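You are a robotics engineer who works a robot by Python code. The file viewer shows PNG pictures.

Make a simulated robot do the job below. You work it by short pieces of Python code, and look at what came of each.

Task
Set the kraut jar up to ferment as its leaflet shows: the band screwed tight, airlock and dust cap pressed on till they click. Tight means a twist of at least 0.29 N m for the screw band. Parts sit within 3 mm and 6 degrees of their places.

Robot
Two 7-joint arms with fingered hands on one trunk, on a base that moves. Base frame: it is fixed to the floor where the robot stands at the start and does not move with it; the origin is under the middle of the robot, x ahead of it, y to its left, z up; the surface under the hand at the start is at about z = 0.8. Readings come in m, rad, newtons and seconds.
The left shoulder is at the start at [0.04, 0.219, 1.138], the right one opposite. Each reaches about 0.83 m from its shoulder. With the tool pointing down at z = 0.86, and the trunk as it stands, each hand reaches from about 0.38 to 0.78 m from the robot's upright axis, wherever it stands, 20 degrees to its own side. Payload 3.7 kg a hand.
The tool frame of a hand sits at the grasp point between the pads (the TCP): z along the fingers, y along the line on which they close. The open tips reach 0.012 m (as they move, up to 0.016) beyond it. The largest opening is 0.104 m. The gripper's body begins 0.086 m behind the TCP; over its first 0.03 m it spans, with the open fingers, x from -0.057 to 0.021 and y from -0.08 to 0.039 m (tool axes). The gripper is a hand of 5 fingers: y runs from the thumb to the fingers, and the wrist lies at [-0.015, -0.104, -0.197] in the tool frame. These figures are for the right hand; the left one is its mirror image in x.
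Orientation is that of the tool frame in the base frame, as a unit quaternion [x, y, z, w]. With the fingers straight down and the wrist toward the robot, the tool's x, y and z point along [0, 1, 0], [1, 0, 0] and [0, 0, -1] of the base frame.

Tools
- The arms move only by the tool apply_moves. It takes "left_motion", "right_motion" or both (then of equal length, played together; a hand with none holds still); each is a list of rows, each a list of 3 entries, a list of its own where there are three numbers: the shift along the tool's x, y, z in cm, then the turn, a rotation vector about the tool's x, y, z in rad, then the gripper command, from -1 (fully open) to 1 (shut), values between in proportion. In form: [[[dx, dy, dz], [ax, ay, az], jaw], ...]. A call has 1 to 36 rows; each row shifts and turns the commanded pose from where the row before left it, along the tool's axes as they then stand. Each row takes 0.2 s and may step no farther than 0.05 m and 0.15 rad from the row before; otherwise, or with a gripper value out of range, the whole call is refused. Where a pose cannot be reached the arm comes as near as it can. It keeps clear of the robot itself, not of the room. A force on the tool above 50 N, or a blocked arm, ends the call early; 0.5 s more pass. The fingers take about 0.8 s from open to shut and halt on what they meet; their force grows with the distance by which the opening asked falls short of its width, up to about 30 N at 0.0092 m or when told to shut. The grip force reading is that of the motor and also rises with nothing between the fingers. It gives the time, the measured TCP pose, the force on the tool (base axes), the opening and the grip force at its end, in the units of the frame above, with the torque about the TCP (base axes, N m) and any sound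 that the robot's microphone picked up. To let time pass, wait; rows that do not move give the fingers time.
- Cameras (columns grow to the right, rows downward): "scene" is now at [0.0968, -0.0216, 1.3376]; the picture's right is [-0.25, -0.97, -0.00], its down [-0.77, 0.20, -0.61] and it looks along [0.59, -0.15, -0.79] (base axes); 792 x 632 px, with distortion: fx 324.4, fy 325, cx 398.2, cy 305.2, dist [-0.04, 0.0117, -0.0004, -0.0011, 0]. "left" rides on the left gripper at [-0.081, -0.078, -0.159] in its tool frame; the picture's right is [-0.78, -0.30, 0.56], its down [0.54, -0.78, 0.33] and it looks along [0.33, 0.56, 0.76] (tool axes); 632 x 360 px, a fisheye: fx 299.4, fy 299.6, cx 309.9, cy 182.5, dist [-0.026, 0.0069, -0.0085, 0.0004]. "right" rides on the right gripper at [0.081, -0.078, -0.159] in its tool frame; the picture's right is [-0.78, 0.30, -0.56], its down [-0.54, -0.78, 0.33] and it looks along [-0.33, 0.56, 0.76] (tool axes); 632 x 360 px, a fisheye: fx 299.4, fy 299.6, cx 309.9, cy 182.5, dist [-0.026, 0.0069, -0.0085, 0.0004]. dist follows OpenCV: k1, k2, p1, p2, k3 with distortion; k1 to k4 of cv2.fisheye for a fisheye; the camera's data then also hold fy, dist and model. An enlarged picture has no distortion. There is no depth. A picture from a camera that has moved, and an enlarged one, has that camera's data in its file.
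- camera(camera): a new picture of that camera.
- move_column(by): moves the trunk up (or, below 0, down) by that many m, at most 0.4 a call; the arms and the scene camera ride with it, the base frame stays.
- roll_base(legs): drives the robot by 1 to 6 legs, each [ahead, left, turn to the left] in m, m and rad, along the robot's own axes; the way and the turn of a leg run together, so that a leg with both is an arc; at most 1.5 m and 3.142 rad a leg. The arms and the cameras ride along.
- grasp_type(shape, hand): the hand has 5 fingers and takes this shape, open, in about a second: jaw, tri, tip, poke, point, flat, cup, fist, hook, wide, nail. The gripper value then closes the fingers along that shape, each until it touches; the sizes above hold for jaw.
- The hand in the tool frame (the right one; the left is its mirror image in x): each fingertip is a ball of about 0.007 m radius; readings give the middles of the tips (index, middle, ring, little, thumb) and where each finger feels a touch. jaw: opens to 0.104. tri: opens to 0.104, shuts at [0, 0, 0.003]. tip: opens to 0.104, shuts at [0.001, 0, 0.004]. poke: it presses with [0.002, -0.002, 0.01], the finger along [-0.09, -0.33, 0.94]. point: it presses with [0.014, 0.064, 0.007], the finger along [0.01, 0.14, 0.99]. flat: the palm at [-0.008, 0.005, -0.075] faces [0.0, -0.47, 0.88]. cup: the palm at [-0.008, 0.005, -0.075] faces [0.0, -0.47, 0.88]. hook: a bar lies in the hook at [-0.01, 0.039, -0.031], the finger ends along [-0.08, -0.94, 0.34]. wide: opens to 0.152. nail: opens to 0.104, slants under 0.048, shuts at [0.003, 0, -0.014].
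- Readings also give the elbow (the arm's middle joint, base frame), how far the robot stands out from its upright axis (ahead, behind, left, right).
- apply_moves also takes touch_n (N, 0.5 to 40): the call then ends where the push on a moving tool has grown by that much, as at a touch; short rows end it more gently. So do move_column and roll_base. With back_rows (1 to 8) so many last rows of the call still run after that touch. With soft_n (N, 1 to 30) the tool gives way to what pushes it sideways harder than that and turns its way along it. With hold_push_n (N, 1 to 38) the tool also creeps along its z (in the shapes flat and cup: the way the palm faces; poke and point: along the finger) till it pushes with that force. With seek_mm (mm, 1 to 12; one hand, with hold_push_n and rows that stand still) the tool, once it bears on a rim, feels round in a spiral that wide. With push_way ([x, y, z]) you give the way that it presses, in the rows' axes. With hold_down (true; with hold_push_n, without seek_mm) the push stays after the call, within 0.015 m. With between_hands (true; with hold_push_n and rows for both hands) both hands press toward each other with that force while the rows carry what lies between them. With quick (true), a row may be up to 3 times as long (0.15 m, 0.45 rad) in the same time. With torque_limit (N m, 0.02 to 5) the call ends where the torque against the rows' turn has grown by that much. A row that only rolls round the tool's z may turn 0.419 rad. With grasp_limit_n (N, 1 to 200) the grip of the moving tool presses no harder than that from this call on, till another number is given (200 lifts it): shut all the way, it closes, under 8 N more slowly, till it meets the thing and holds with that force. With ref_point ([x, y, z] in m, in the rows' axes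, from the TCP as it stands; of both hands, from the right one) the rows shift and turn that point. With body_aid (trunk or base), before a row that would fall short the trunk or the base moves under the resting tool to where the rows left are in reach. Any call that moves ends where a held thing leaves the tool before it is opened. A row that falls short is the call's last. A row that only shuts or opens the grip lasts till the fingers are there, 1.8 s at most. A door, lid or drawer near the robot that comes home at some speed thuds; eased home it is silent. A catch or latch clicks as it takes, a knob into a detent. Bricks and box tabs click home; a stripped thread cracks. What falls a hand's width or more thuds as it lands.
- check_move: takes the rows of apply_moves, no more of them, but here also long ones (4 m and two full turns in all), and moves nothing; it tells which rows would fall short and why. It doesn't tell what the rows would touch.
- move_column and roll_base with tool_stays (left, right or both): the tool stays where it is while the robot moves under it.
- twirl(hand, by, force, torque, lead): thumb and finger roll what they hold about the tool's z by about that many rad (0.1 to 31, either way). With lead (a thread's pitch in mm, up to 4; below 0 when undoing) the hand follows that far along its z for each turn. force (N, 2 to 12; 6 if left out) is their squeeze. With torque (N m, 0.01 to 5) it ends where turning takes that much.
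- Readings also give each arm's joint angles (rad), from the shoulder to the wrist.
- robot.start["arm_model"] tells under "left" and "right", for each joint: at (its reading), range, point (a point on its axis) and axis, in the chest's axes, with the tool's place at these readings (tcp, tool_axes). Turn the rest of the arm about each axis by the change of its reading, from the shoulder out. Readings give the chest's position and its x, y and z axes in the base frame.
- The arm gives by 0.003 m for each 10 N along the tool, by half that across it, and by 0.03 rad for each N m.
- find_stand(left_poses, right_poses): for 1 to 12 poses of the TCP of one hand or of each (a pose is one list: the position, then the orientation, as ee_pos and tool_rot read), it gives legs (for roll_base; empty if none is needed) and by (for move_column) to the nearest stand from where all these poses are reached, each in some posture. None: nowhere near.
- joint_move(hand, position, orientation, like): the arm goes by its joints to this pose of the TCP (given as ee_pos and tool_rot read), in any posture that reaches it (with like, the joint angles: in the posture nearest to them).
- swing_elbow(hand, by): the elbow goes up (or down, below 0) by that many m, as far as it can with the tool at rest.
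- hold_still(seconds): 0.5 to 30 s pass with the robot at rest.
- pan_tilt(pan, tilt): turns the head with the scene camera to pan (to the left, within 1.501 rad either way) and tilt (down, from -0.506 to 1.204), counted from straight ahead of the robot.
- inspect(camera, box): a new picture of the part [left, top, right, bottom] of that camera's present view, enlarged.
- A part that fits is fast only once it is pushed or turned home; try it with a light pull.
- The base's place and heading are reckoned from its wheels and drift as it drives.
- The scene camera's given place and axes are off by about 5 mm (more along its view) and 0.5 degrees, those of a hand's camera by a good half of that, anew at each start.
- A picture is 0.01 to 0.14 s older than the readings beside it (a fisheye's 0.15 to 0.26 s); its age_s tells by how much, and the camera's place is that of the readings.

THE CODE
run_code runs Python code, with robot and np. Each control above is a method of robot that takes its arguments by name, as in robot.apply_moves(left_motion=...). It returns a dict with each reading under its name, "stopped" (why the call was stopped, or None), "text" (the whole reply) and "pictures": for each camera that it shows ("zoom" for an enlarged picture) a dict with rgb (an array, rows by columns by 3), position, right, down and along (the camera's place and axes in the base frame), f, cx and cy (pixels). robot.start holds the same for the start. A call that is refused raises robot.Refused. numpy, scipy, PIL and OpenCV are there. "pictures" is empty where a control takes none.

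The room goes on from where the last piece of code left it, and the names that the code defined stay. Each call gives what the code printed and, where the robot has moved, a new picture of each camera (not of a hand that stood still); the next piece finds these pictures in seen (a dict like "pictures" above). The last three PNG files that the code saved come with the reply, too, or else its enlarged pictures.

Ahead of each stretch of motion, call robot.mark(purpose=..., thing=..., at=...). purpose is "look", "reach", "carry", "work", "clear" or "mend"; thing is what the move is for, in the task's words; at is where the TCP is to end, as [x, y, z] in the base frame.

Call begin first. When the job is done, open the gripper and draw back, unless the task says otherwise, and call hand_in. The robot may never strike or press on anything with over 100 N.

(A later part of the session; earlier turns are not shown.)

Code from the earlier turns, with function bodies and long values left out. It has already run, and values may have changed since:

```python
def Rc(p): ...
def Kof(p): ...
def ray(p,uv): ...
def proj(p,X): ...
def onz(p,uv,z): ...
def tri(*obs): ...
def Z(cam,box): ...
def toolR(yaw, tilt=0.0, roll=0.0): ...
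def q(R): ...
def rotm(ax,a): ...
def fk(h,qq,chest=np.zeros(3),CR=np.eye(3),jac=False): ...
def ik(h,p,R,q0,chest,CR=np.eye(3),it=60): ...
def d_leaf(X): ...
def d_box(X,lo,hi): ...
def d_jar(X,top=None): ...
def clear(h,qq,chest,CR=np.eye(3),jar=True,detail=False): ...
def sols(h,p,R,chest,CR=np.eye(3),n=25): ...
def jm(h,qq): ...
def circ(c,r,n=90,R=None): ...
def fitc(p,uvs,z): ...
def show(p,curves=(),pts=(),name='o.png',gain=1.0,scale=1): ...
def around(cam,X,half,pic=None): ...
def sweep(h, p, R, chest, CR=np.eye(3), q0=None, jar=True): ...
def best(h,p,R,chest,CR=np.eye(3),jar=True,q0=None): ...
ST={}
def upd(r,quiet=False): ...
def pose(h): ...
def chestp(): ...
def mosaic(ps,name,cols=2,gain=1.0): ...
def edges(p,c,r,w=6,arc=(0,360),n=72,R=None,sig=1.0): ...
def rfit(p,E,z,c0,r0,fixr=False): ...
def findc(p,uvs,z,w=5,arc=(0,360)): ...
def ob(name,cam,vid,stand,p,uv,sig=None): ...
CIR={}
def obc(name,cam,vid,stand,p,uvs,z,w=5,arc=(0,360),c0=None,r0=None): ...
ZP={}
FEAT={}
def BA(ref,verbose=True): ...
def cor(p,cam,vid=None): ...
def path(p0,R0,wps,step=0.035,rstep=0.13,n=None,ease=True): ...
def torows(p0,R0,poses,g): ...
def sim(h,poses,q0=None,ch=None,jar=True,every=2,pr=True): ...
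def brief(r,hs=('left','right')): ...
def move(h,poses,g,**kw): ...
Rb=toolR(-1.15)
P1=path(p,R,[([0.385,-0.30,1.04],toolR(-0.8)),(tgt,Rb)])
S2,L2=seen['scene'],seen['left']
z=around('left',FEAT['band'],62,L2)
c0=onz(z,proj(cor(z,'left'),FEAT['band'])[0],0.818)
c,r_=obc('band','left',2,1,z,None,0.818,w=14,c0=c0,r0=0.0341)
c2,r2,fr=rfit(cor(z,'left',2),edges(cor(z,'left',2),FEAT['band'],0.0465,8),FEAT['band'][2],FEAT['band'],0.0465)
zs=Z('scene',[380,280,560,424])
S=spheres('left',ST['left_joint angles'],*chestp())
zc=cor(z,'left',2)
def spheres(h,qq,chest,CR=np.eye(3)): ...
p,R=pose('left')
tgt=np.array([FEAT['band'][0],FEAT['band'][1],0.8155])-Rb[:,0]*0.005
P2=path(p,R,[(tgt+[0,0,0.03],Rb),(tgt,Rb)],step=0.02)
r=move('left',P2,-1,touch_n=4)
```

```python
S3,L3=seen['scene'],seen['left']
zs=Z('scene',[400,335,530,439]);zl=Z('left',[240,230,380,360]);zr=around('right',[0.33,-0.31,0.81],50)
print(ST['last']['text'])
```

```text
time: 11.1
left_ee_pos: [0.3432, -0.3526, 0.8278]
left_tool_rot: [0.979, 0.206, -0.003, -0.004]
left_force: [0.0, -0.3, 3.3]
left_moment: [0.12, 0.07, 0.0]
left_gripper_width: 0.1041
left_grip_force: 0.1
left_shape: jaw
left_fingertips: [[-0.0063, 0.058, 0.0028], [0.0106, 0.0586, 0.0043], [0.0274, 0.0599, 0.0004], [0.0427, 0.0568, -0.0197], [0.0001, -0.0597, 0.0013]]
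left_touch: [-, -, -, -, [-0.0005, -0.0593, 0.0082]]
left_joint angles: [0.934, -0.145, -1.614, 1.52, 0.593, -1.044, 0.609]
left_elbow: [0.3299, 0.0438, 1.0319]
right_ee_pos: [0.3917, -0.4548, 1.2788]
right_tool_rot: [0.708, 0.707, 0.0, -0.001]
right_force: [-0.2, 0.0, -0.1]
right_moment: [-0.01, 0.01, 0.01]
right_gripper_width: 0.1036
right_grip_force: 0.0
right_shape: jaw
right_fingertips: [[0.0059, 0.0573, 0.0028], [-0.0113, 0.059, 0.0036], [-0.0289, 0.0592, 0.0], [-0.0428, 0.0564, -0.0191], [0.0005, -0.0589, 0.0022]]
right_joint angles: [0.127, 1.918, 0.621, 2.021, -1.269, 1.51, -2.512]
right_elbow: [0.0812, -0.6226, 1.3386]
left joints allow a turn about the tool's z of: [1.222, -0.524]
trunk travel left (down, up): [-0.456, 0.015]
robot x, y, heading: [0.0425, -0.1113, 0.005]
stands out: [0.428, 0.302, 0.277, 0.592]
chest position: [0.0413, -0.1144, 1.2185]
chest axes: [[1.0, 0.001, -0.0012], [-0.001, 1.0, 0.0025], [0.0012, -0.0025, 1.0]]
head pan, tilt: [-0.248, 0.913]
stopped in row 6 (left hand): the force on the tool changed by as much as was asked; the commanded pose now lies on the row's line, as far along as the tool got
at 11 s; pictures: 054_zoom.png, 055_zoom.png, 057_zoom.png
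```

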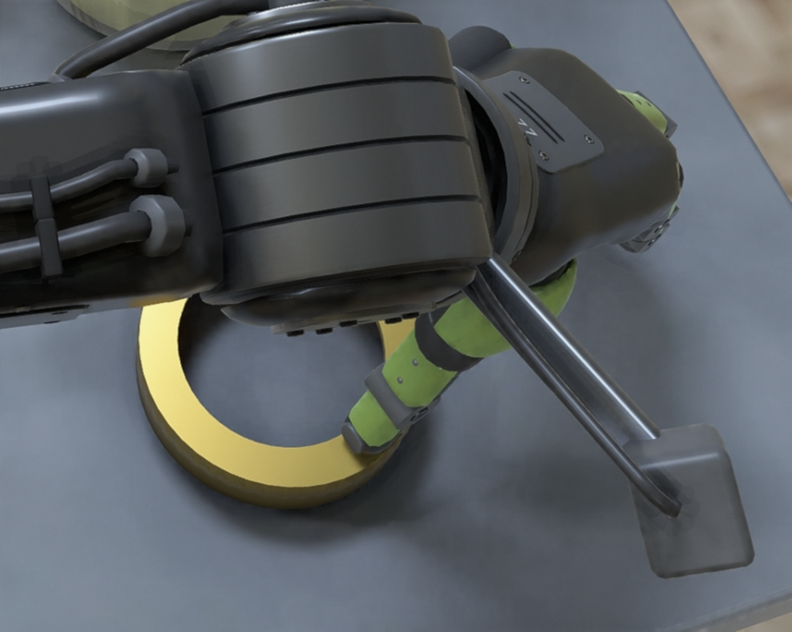

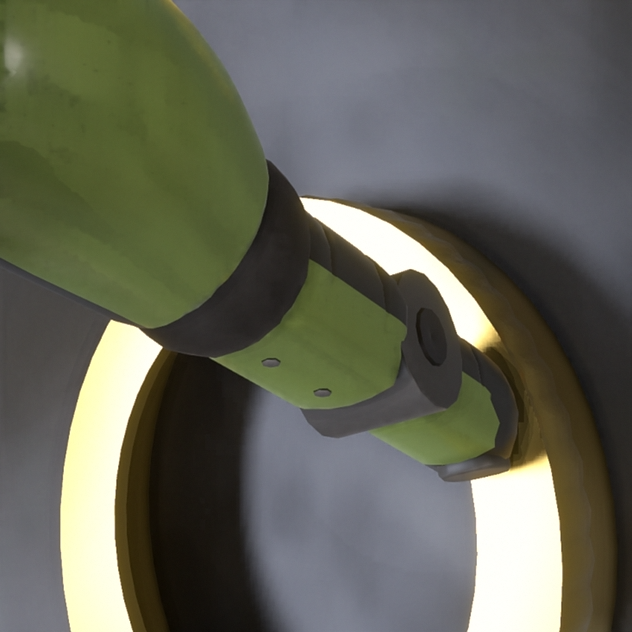

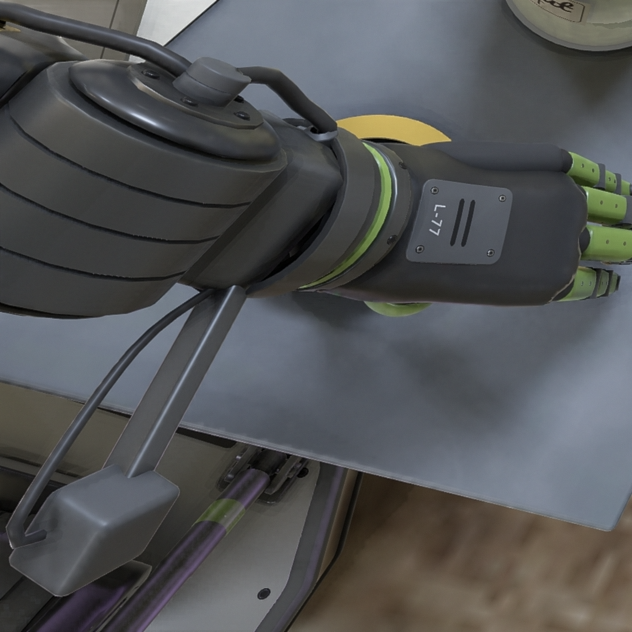

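```python
ZP['band']=(0.8198,0.0012)
obc('band2','scene',3,1,zs,[(177,340),(195,395),(240,433),(295,446),(335,438),(385,345)],0.82,w=3,arc=(60,200))
obc('band2','left',3,1,zl,[(116,520),(126,420),(158,355),(128,625),(476,500),(477,560),(470,620)],0.82,w=3,arc=(-20,60))
zsc=cor(zs,'scene');zlc=cor(zl,'left')
print(fitc(zsc,[(177,340),(195,395),(240,433),(295,446),(335,438),(385,345)],0.8198))
print(fitc(zsc,[(139,345),(160,412),(220,467),(295,487),(350,477)],0.8198))
print(fitc(zlc,[(116,520),(126,420),(158,355),(128,625),(476,500),(477,560),(470,620)],0.8198))
print(fitc(zlc,[(61,510),(75,400),(110,323),(70,620),(305,198),(400,232),(495,345),(548,460),(563,560)],0.8198))
for k in list(CIR):
    if k[0]=='band2': del CIR[k]
zj3=around('scene',[0.53,-0.3,0.91],52,S3);zf3=around('scene',[0.307,0.073,0.82],50,S3)
c,r_,fr=findc(zj3,[(259,218),(410,112),(569,230),(520,315),(420,341),(310,305)],0.952);print(c,r_,fr)
mosaic([zj3,zf3],'a.png')
```

```text
band2 scene 3 [ 0.3551 -0.2838  0.82  ] 0.0333 1.0
band2 left 3 [ 0.3571 -0.2814  0.82  ] 0.0343 1.0
(array([ 0.3535, -0.2831,  0.8198]), np.float64(0.0342), 0.0004)
(array([ 0.3536, -0.2834,  0.8198]), np.float64(0.0472), 0.0002)
(array([ 0.3538, -0.2808,  0.8198]), np.float64(0.0344), 0.0005)
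(array([ 0.3539, -0.2809,  0.8198]), np.float64(0.0467), 0.0009)
[ 0.5331 -0.3034  0.952 ] 0.049416693308448875 0.971830985915493
at 11 s; pictures: a.png
```

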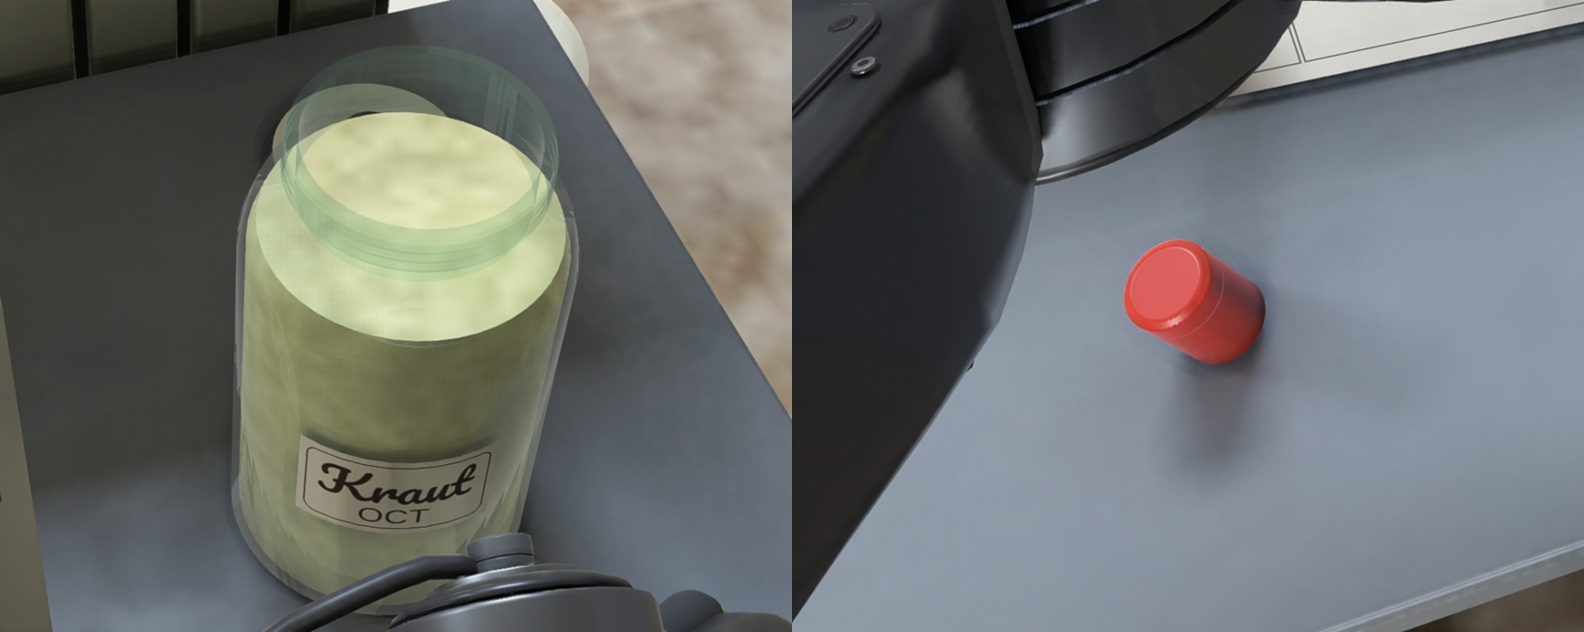

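```python
robot.mark(purpose='mend',thing='screw band',at=[0.349,-0.2835,0.8155])
p,R=pose('left')
B=np.array([0.3537,-0.2813,0.8155]);tgt=B-Rb[:,0]*0.005
P3=path(p,R,[(p+[0,0.002,0.013],Rb),((p+tgt)/2*[1,1,0]+[0,0,0.846],Rb),(tgt*[1,1,0]+[0,0,0.84],Rb)],step=0.018)
sim('left',P3,every=4)
r=move('left',P3,-1)
L4=seen_l=r['pictures']['left'];z=around('left',[0.3537,-0.2813,0.82],75,L4);zc=cor(z,'left')
c,r_,fr=rfit(zc,edges(zc,np.array([0.3537,-0.2813,0.8198]),0.0467,7),0.8198,B,0.0467,True);print(c,r_,fr)
p,R=pose('left');print('in tool',R.T@(c-p))
show(zc,[circ(c,r_),circ(c,0.0342)],name='a.png')
```

```text
0 True [ 0.343 -0.352  0.835] [ 0.94 -0.14 -1.61  1.53  0.6  -1.05  0.61] elb [0.33 0.04 1.04] {}
4 True [ 0.348 -0.3    0.844] [ 0.96  0.02 -1.6   1.73  0.6  -1.08  0.63] elb [0.34 0.09 1.04] {}
6 True [ 0.349 -0.283  0.84 ] [ 0.95  0.07 -1.6   1.77  0.59 -1.07  0.62] elb [0.34 0.11 1.03] {}
stopped: None t 13.2
left p [ 0.3493 -0.2848  0.8383] yaw -1.148 z [ 0.005 -0.003 -1.   ] F [0.0, 0.3, -0.2] M [0.0, 0.01, -0.03] w 0.0993 g 0.1 q [0.937, 0.077, -1.59, 1.777, 0.572, -1.079, 0.62] elb [0.3357, 0.113, 1.0286]
   left joints allow a turn about the tool's z of : [1.92, -1.047]
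Traceback (most recent call last):
  File "code25", line 8, in <module>
    L4=seen_l=r['pictures']['left'];z=around('left',[0.3537,-0.2813,0.82],75,L4);zc=cor(z,'left')
              ~~~~~~~~~~~~~^^^^^^^^
KeyError: 'left'
at 13 s; pictures: scene, left
```

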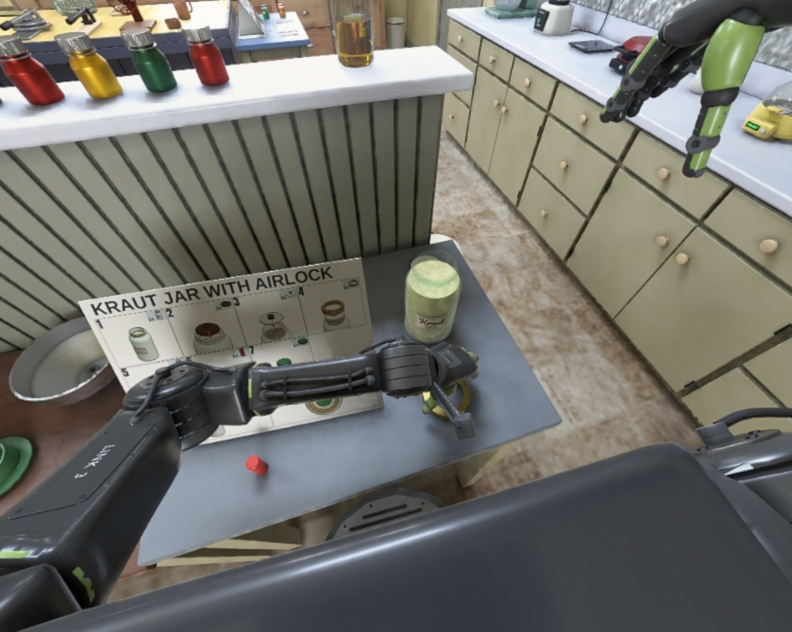

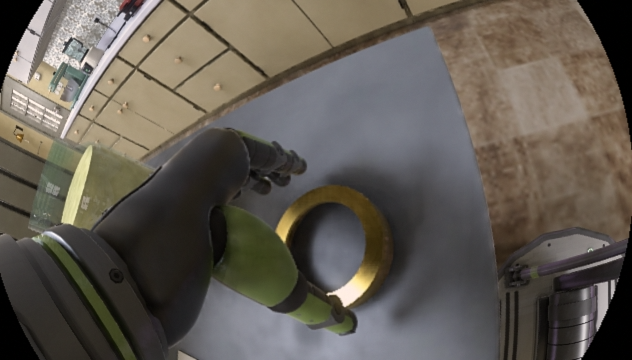

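```python
print(ST['left_fingertips'])
L4=seen['left'];z=around('left',[0.3537,-0.2813,0.82],75,L4);zc=cor(z,'left')
c,r_,fr=rfit(zc,edges(zc,np.array([0.3537,-0.2813,0.8198]),0.0467,7),0.8198,B,0.0467,True);print(c,r_,fr)
p,R=pose('left');print('in tool',R.T@(c-p))
tips=p+np.array(ST['left_fingertips'])@R.T
show(zc,[circ(c,r_),circ(c,0.0342)]+[circ(t,0.007,R=Rc(zc),n=30) for t in tips],name='a.png',gain=1.4)
```

```text
[[-0.0063, 0.058, 0.0028], [0.0106, 0.0586, 0.0043], [0.0274, 0.0599, 0.0004], [0.0427, 0.0568, -0.0197], [0.0001, -0.0597, 0.0025]]
[ 0.3526 -0.2804  0.8198] 0.0467 0.8648648648648649
in tool [ 0.0048 -0.0028  0.0185]
at 13 s; pictures: a.png
```

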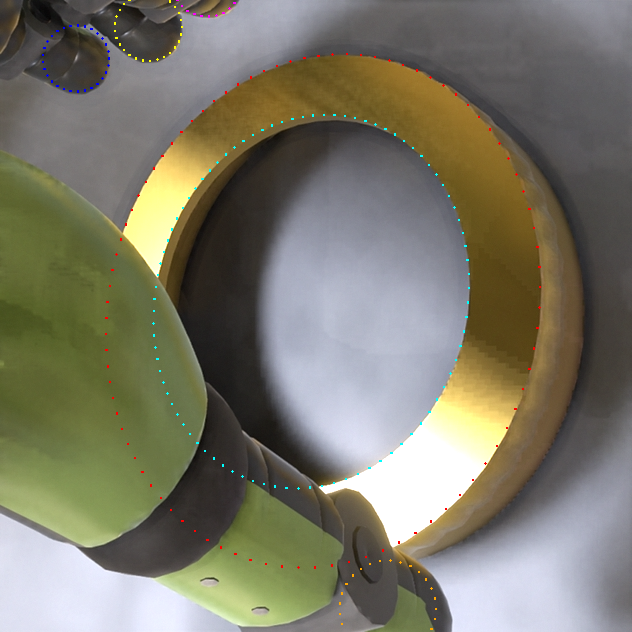

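```python
robot.mark(purpose='reach',thing='screw band',at=[0.348,-0.283,0.815])
p,R=pose('left')
tgt=np.array([0.3529,-0.2808,0.815])-Rb[:,0]*0.005
r=move('left',path(p,R,[(tgt+[0,0,0.014],Rb),(tgt,Rb)],step=0.01,ease=False),-1,touch_n=4)
if not r['stopped']:
    r=upd(robot.apply_moves(left_motion=[[[0,0,0],[0,0,0],1]],grasp_limit_n=20),True);brief(r,['left']);print(r['left_fingertips'])
```

```text
stopped: None t 14.5
left p [ 0.3481 -0.2844  0.8149] yaw -1.146 z [-0.004 -0.001 -1.   ] F [0.4, -0.3, 0.7] M [0.01, 0.02, -0.05] w 0.0993 g 0.1 q [0.911, 0.077, -1.623, 1.726, 0.553, -1.023, 0.616] elb [0.3309, 0.1135, 1.0241]
   left joints allow a turn about the tool's z of : [1.745, -1.047]
stopped: None t 15.4
left p [ 0.3484 -0.2841  0.8149] yaw -1.146 z [-0.002 -0.    -1.   ] F [0.2, 0.5, 0.6] M [-0.04, 0.0, -0.03] w 0.0868 g 20.1 q [0.911, 0.077, -1.623, 1.726, 0.553, -1.025, 0.616] elb [0.3309, 0.1135, 1.0241]
   left_mean force : [0.03, -0.17, 0.04]
   left_touch : [[-0.0057, 0.0476, -0.0008], [0.011, 0.0479, 0.0035], [0.025, 0.0438, -0.0001], None, [0.0003, -0.044, 0.0009]]
   right_mean force : [0.0, -0.07, 0.0]
   left joints allow a turn about the tool's z of : [1.745, -1.047]
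[[-0.0058, 0.0515, 0.0041], [0.0112, 0.054, 0.0038], [0.0278, 0.0483, 0.0001], [0.0434, 0.0481, -0.0149], [-0.0005, -0.0499, 0.0034]]
at 15 s; pictures: scene, left
```

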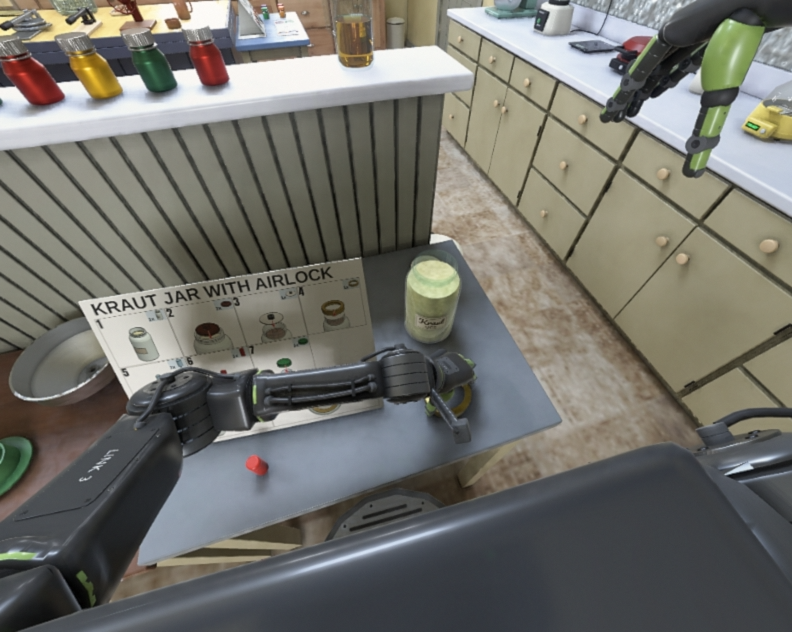

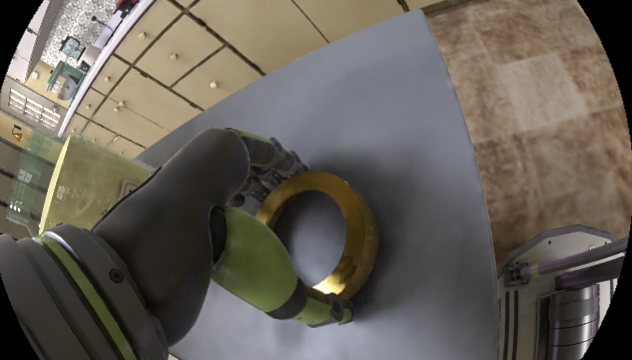

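```python
L5=seen['left'];zb5=around('left',[0.3529,-0.2828,0.818],75,L5);zc=cor(zb5,'left')
p,R=pose('left');c0=p+R@[0.0035,0.002,-0.005]
c,r_,fr=rfit(zc,edges(zc,c0,0.0342,8),0.8198,c0,0.0342,True);print(c,r_,fr,'in tool',R.T@(c-p))
show(zc,[circ(c,r_),circ(c,0.0467)],name='a.png',gain=1.4)
def d_wall(X): return (0.772-0.057*X[:,1]-X[:,0])
def clear(h,qq,chest,CR=np.eye(3),jar=True,detail=False):
    S=spheres(h,qq,chest,CR);X=S[:,:3];r=S[:,3];k=S[:,4]
    Xc=(X-chest)@CR;Xw=X+np.c_[0.057*X[:,1],0*r,0*r]
    D=dict(leaf=(d_leaf(X)-r).min(),wall=(d_box(Xw,[0.77,-0.4,0],[1,2,1.2])-r).min(),top=(d_box(Xw,[0.73,-0.43,1.185],[1,2,1.23])-r).min(),bott=(d_box(Xw,[0.76,-0.3,1.23],[1,2,1.5])-r).min(),
      table=(X[:,2]-0.8-r)[k<3].min(),chest=(d_box(Xc,[-0.1,-0.15,-0.2],[0.11,0.15,0.08])-r)[k>0].min(),head=(np.linalg.norm(Xc-[0.02,0,0.22],axis=1)-0.11-r).min())
    if jar: D['jar']=(d_jar(X)-r)[k<(3 if jar==True else 2)].min()
    if detail: return {a:round(float(b),3) for a,b in D.items()}
    return min(D.values())
LT=np.array([0.513,1.065]);JAR=FEAT['kraut'][:2].copy()
P=path(p,R,[(p+[0,0,0.06],R),([0.355,-0.22,1.02],toolR(-1.1)),([0.385,-0.07,1.13],toolR(-1.0)),([0.42,0.10,1.16],toolR(-0.9))],step=0.04)
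sim('left',P,every=3)
print(robot.check_move(left_motion=torows(p,R,P,1))['text'])
```

```text
[ 0.3549 -0.283   0.8198] 0.0342 0.72 in tool [ 0.0063  0.0017 -0.0049]
0 True [ 0.348 -0.284  0.829] [ 0.93  0.07 -1.61  1.75  0.57 -1.05  0.62] elb [0.33 0.11 1.03] {}
3 True [ 0.35  -0.271  0.933] [ 1.09  0.08 -1.47  1.95  0.74 -1.28  0.67] elb [0.36 0.11 1.07] {}
6 True [ 0.356 -0.211  1.031] [ 1.25  0.22 -1.26  2.15  0.99 -1.45  0.71] elb [0.38 0.16 1.13] {}
9 True [ 0.374 -0.122  1.107] [ 1.35  0.46 -1.01  2.26  1.29 -1.55  0.65] elb [0.37 0.23 1.17] {}
12 True [ 0.396 -0.018  1.144] [ 1.35  0.77 -0.81  2.26  1.54 -1.56  0.45] elb [0.31 0.32 1.18] {}
15 True [0.417 0.086 1.16 ] [ 1.26  1.07 -0.65  2.16  1.71 -1.55  0.16] elb [0.24 0.38 1.18] {}
16 True [0.42 0.1  1.16] [ 1.24  1.1  -0.63  2.14  1.73 -1.54  0.11] elb [0.23 0.39 1.18] {}
every row is in reach
left fingertips at the last pose, as now bent (base frame): [[0.448, 0.057, 1.156], [0.463, 0.066, 1.156], [0.473, 0.081, 1.16], [0.485, 0.09, 1.174], [0.389, 0.14, 1.156]]
at 15 s; pictures: scene, a.png
```

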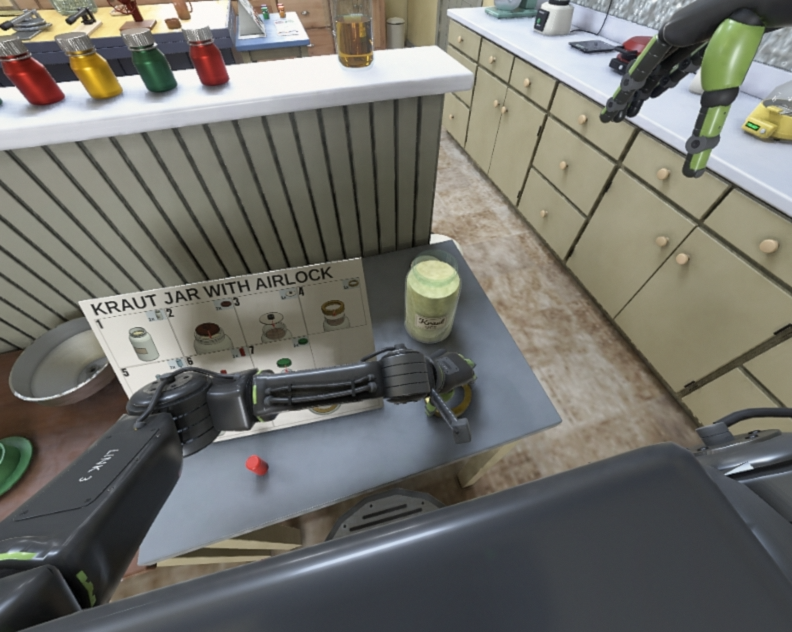

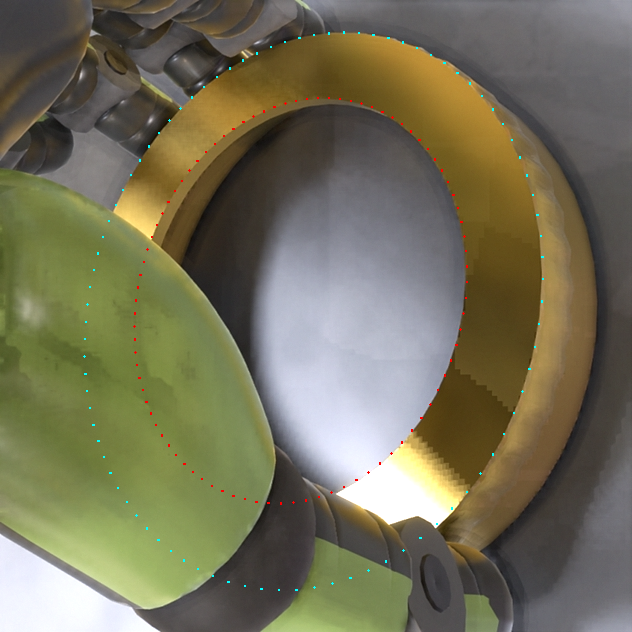

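```python
p,R=pose('left')
def probe(h,poses,g=1):
    p,R=pose(h);return robot.check_move(**{h+'_motion':torows(p,R,poses,g)})['text'].split('\n')
for z_ in (0.72,0.8,0.88,0.96,1.04):
    Rp=toolR(-2.6,0.9)
    poses=[(np.array([0.3,-0.15,z_]),toolR(-2.0,0.4)),(np.array([0.25,-0.11,z_]),Rp),(np.array([-0.15,-0.11,z_]),Rp)]
    t=probe('left',poses);print(z_,t)
```

```text
0.72 ["left hand would fall short: row 3 (row 3: the arm would meet the robot's body; short by 0.123 m and 0.0 rad; no clear posture reaches the last pose from here; it does with the base -0.141 m ahead and 0.141 to the left; with body_aid the robot looks for a place from which the rows are in reach)", 'left fingertips at the last pose, as now bent (base frame): [[-0.183, -0.121, 0.758], [-0.176, -0.136, 0.76], [-0.162, -0.148, 0.758], [-0.144, -0.155, 0.768], [-0.126, -0.093, 0.679]]']
0.8 ["left hand would fall short: row 3 (row 3: the arm would meet the robot's body; short by 0.173 m and 0.0 rad; no clear posture reaches the last pose from here; it does with the base -0.141 m ahead and 0.141 to the left; with body_aid the robot looks for a place from which the rows are in reach)", 'left fingertips at the last pose, as now bent (base frame): [[-0.184, -0.121, 0.838], [-0.176, -0.136, 0.84], [-0.162, -0.147, 0.838], [-0.144, -0.154, 0.848], [-0.126, -0.093, 0.759]]']
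0.88 ["left hand would fall short: row 3 (row 3: the arm would meet the robot's body; short by 0.22 m and 0.0 rad; no clear posture reaches the last pose from here; it does with the base 0.2 m ahead and 0.0 to the left; with body_aid the robot looks for a place from which the rows are in reach)", 'left fingertips at the last pose, as now bent (base frame): [[-0.184, -0.12, 0.918], [-0.176, -0.136, 0.92], [-0.162, -0.147, 0.918], [-0.144, -0.154, 0.928], [-0.126, -0.092, 0.839]]']
0.96 ["left hand would fall short: row 3 (row 3: the arm would meet the robot's body; short by 0.284 m and 0.0 rad; the last pose is in reach with the trunk moved by -0.45 m; with body_aid the robot looks for a place from which the rows are in reach)", 'left fingertips at the last pose, as now bent (base frame): [[-0.184, -0.12, 0.998], [-0.176, -0.135, 1.0], [-0.162, -0.147, 0.998], [-0.144, -0.154, 1.008], [-0.126, -0.092, 0.919]]']
1.04 ["left hand would fall short: row 3 (row 3: the arm would meet the robot's body; short by 0.334 m and 0.0 rad; the last pose is in reach with the trunk moved by -0.35 m; with body_aid the robot looks for a place from which the rows are in reach)", 'left fingertips at the last pose, as now bent (base frame): [[-0.184, -0.12, 1.078], [-0.176, -0.135, 1.08], [-0.162, -0.147, 1.078], [-0.144, -0.153, 1.088], [-0.126, -0.092, 0.999]]']
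at 15 s; pictures: scene
```

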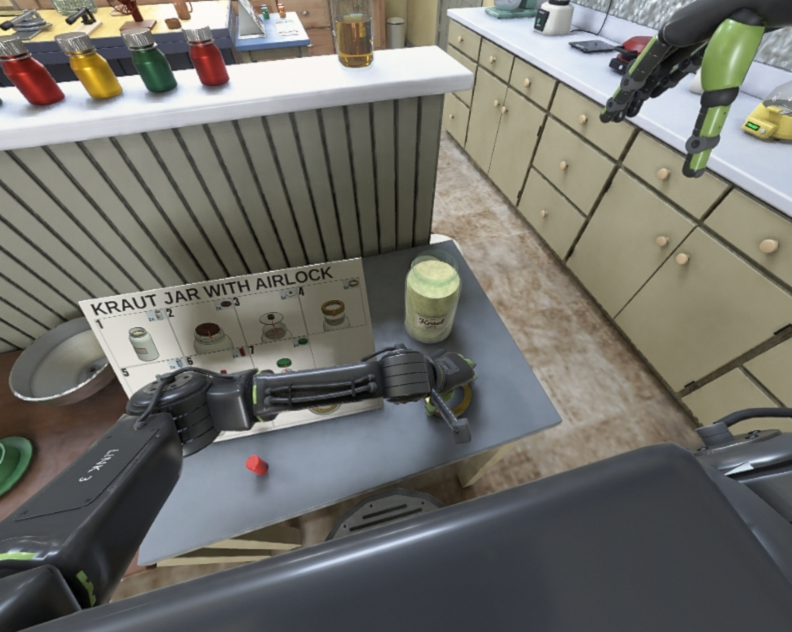

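```python
robot.mark(purpose='carry',thing='screw band',at=[0.42,0.10,1.16])
r=move('left',P,1)
print(r['left_fingertips'])
if not r['stopped'] and r['left_ee_pos'][2]>1.15 and r['left_gripper_width']>0.08:
    robot.mark(purpose='reach',thing='weight',at=[0.667,-0.023,0.82])
    r=upd(robot.roll_base(legs=[[0.14,0,0]]))
```

```text
stopped: None t 19.3
left p [0.4205 0.103  1.1616] yaw -0.903 z [ 0.003 -0.003 -1.   ] F [-0.7, -0.8, -0.2] M [0.0, 0.0, -0.02] w 0.0865 g 19.7 q [1.251, 1.112, -0.642, 2.133, 1.735, -1.538, 0.105] elb [0.2286, 0.3875, 1.1873]
   left_touch : [[-0.005, 0.0478, 0.0012], [0.0109, 0.0474, 0.0042], [0.0258, 0.0443, -0.0001], None, [0.0, -0.0439, 0.001]]
   left joints allow a turn about the tool's z of : [2.967, -3.142]
[[-0.0058, 0.0508, 0.0039], [0.0114, 0.0528, 0.0045], [0.0278, 0.0483, 0.0001], [0.0418, 0.0478, -0.0151], [0.0002, -0.0489, 0.003]]
time: 21.4
left_ee_pos: [0.5617, 0.1029, 1.1618]
left_tool_rot: [0.945, 0.328, 0.001, 0.001]
left_force: [-0.5, -0.2, 0.3]
left_moment: [0.0, 0.02, 0.01]
left_gripper_width: 0.0857
left_grip_force: 19.9
left_shape: jaw
left_fingertips: [[-0.0058, 0.0508, 0.0039], [0.0114, 0.0528, 0.0045], [0.027, 0.0494, 0.0003], [0.0418, 0.0478, -0.0151], [0.0002, -0.0489, 0.003]]
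left_touch: [[-0.0056, 0.0467, 0.0006], [0.0112, 0.0498, 0.0039], [0.0264, 0.0451, 0.0018], -, [0.0013, -0.0446, -0.0001]]
left_joint angles: [1.253, 1.112, -0.642, 2.133, 1.737, -1.539, 0.103]
left_elbow: [0.3671, 0.3879, 1.1861]
right_ee_pos: [0.5332, -0.4541, 1.2787]
right_tool_rot: [0.707, 0.707, 0.0, -0.002]
right_force: [-0.4, -0.1, -0.5]
right_moment: [0.0, -0.01, 0.01]
right_gripper_width: 0.1037
right_grip_force: 0.1
right_shape: jaw
right_fingertips: [[0.0059, 0.0573, 0.0028], [-0.0113, 0.059, 0.0036], [-0.0289, 0.0592, 0.0], [-0.0428, 0.0564, -0.0191], [0.0005, -0.0589, 0.0022]]
right_joint angles: [0.131, 1.911, 0.62, 2.018, -1.271, 1.513, -2.517]
right_elbow: [0.2231, -0.6233, 1.3369]
trunk travel left (down, up): [-0.456, 0.016]
robot x, y, heading: [0.1799, -0.1126, 0.001]
stands out: [0.455, 0.302, 0.576, 0.59]
chest position: [0.1821, -0.1101, 1.2178]
chest axes: [[1.0, 0.0015, -0.0019], [-0.0015, 1.0, 0.0003], [0.0019, -0.0003, 1.0]]
head pan, tilt: [-0.248, 0.913]
at 21 s; pictures: scene, right, left
```

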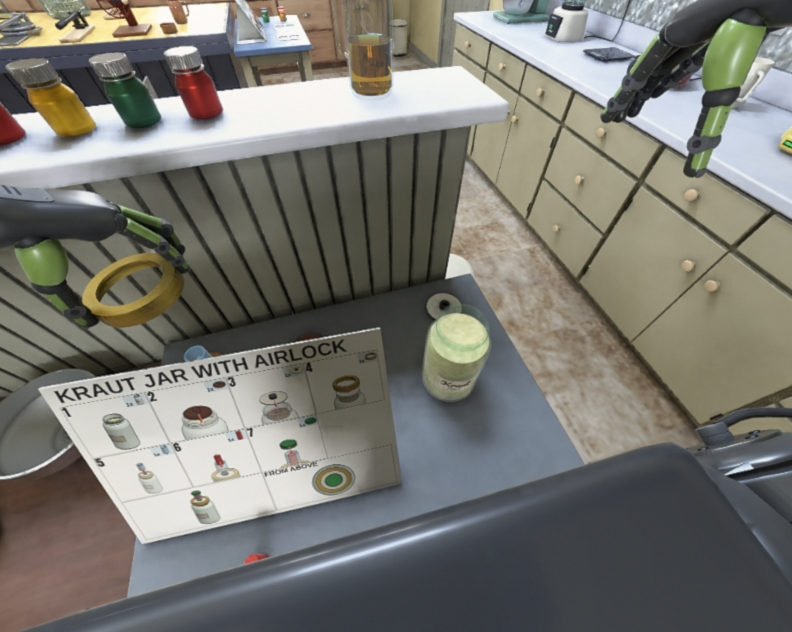

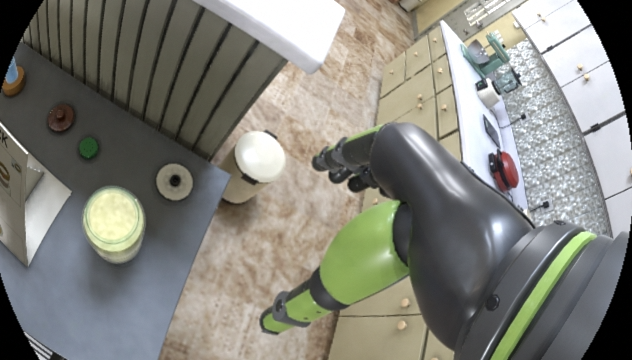

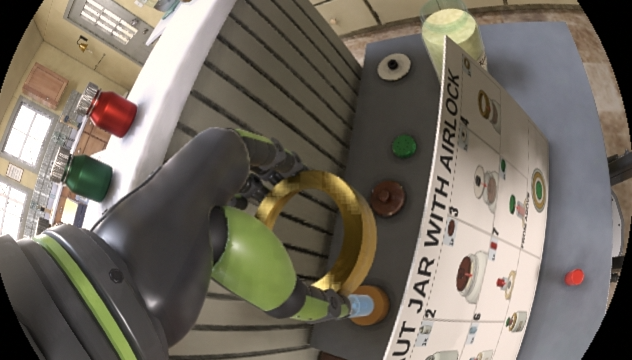

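```python
S5,R5,L5=seen['scene'],seen['right'],seen['left']
V5={}
for nm,X in dict(w=FEAT['knob']-[0,0,.012],c=FEAT['cap'],l=FEAT['lid']).items():
    V5[nm+'l']=around('left',X,27,L5);V5[nm+'r']=around('right',X,27,R5)
V5['al']=around('left',[0.656,0.184,0.845],30,L5)
V5['jr']=around('right',[0.532,-0.298,0.95],45,R5)
V5['js']=around('scene',[0.532,-0.298,0.92],53,S5)
V5['ls']=around('scene',FEAT['lid'],50,S5)
V5['as']=around('scene',FEAT['air'],50,S5)
V5['fl']=around('left',FEAT['float'],27,L5)
V5['br']=Z('right',[0,130,120,280])
mosaic([V5[k] for k in('wl','wr','cl','cr')],'m1.png',gain=1.3)
mosaic([V5[k] for k in('ll','lr','al','jr','fl','br')],'m2.png',cols=3,gain=1.1)
mosaic([V5[k] for k in('js','ls','as')],'m3.png',cols=2)
```

```text
at 21 s; pictures: m1.png, m2.png, m3.png
```

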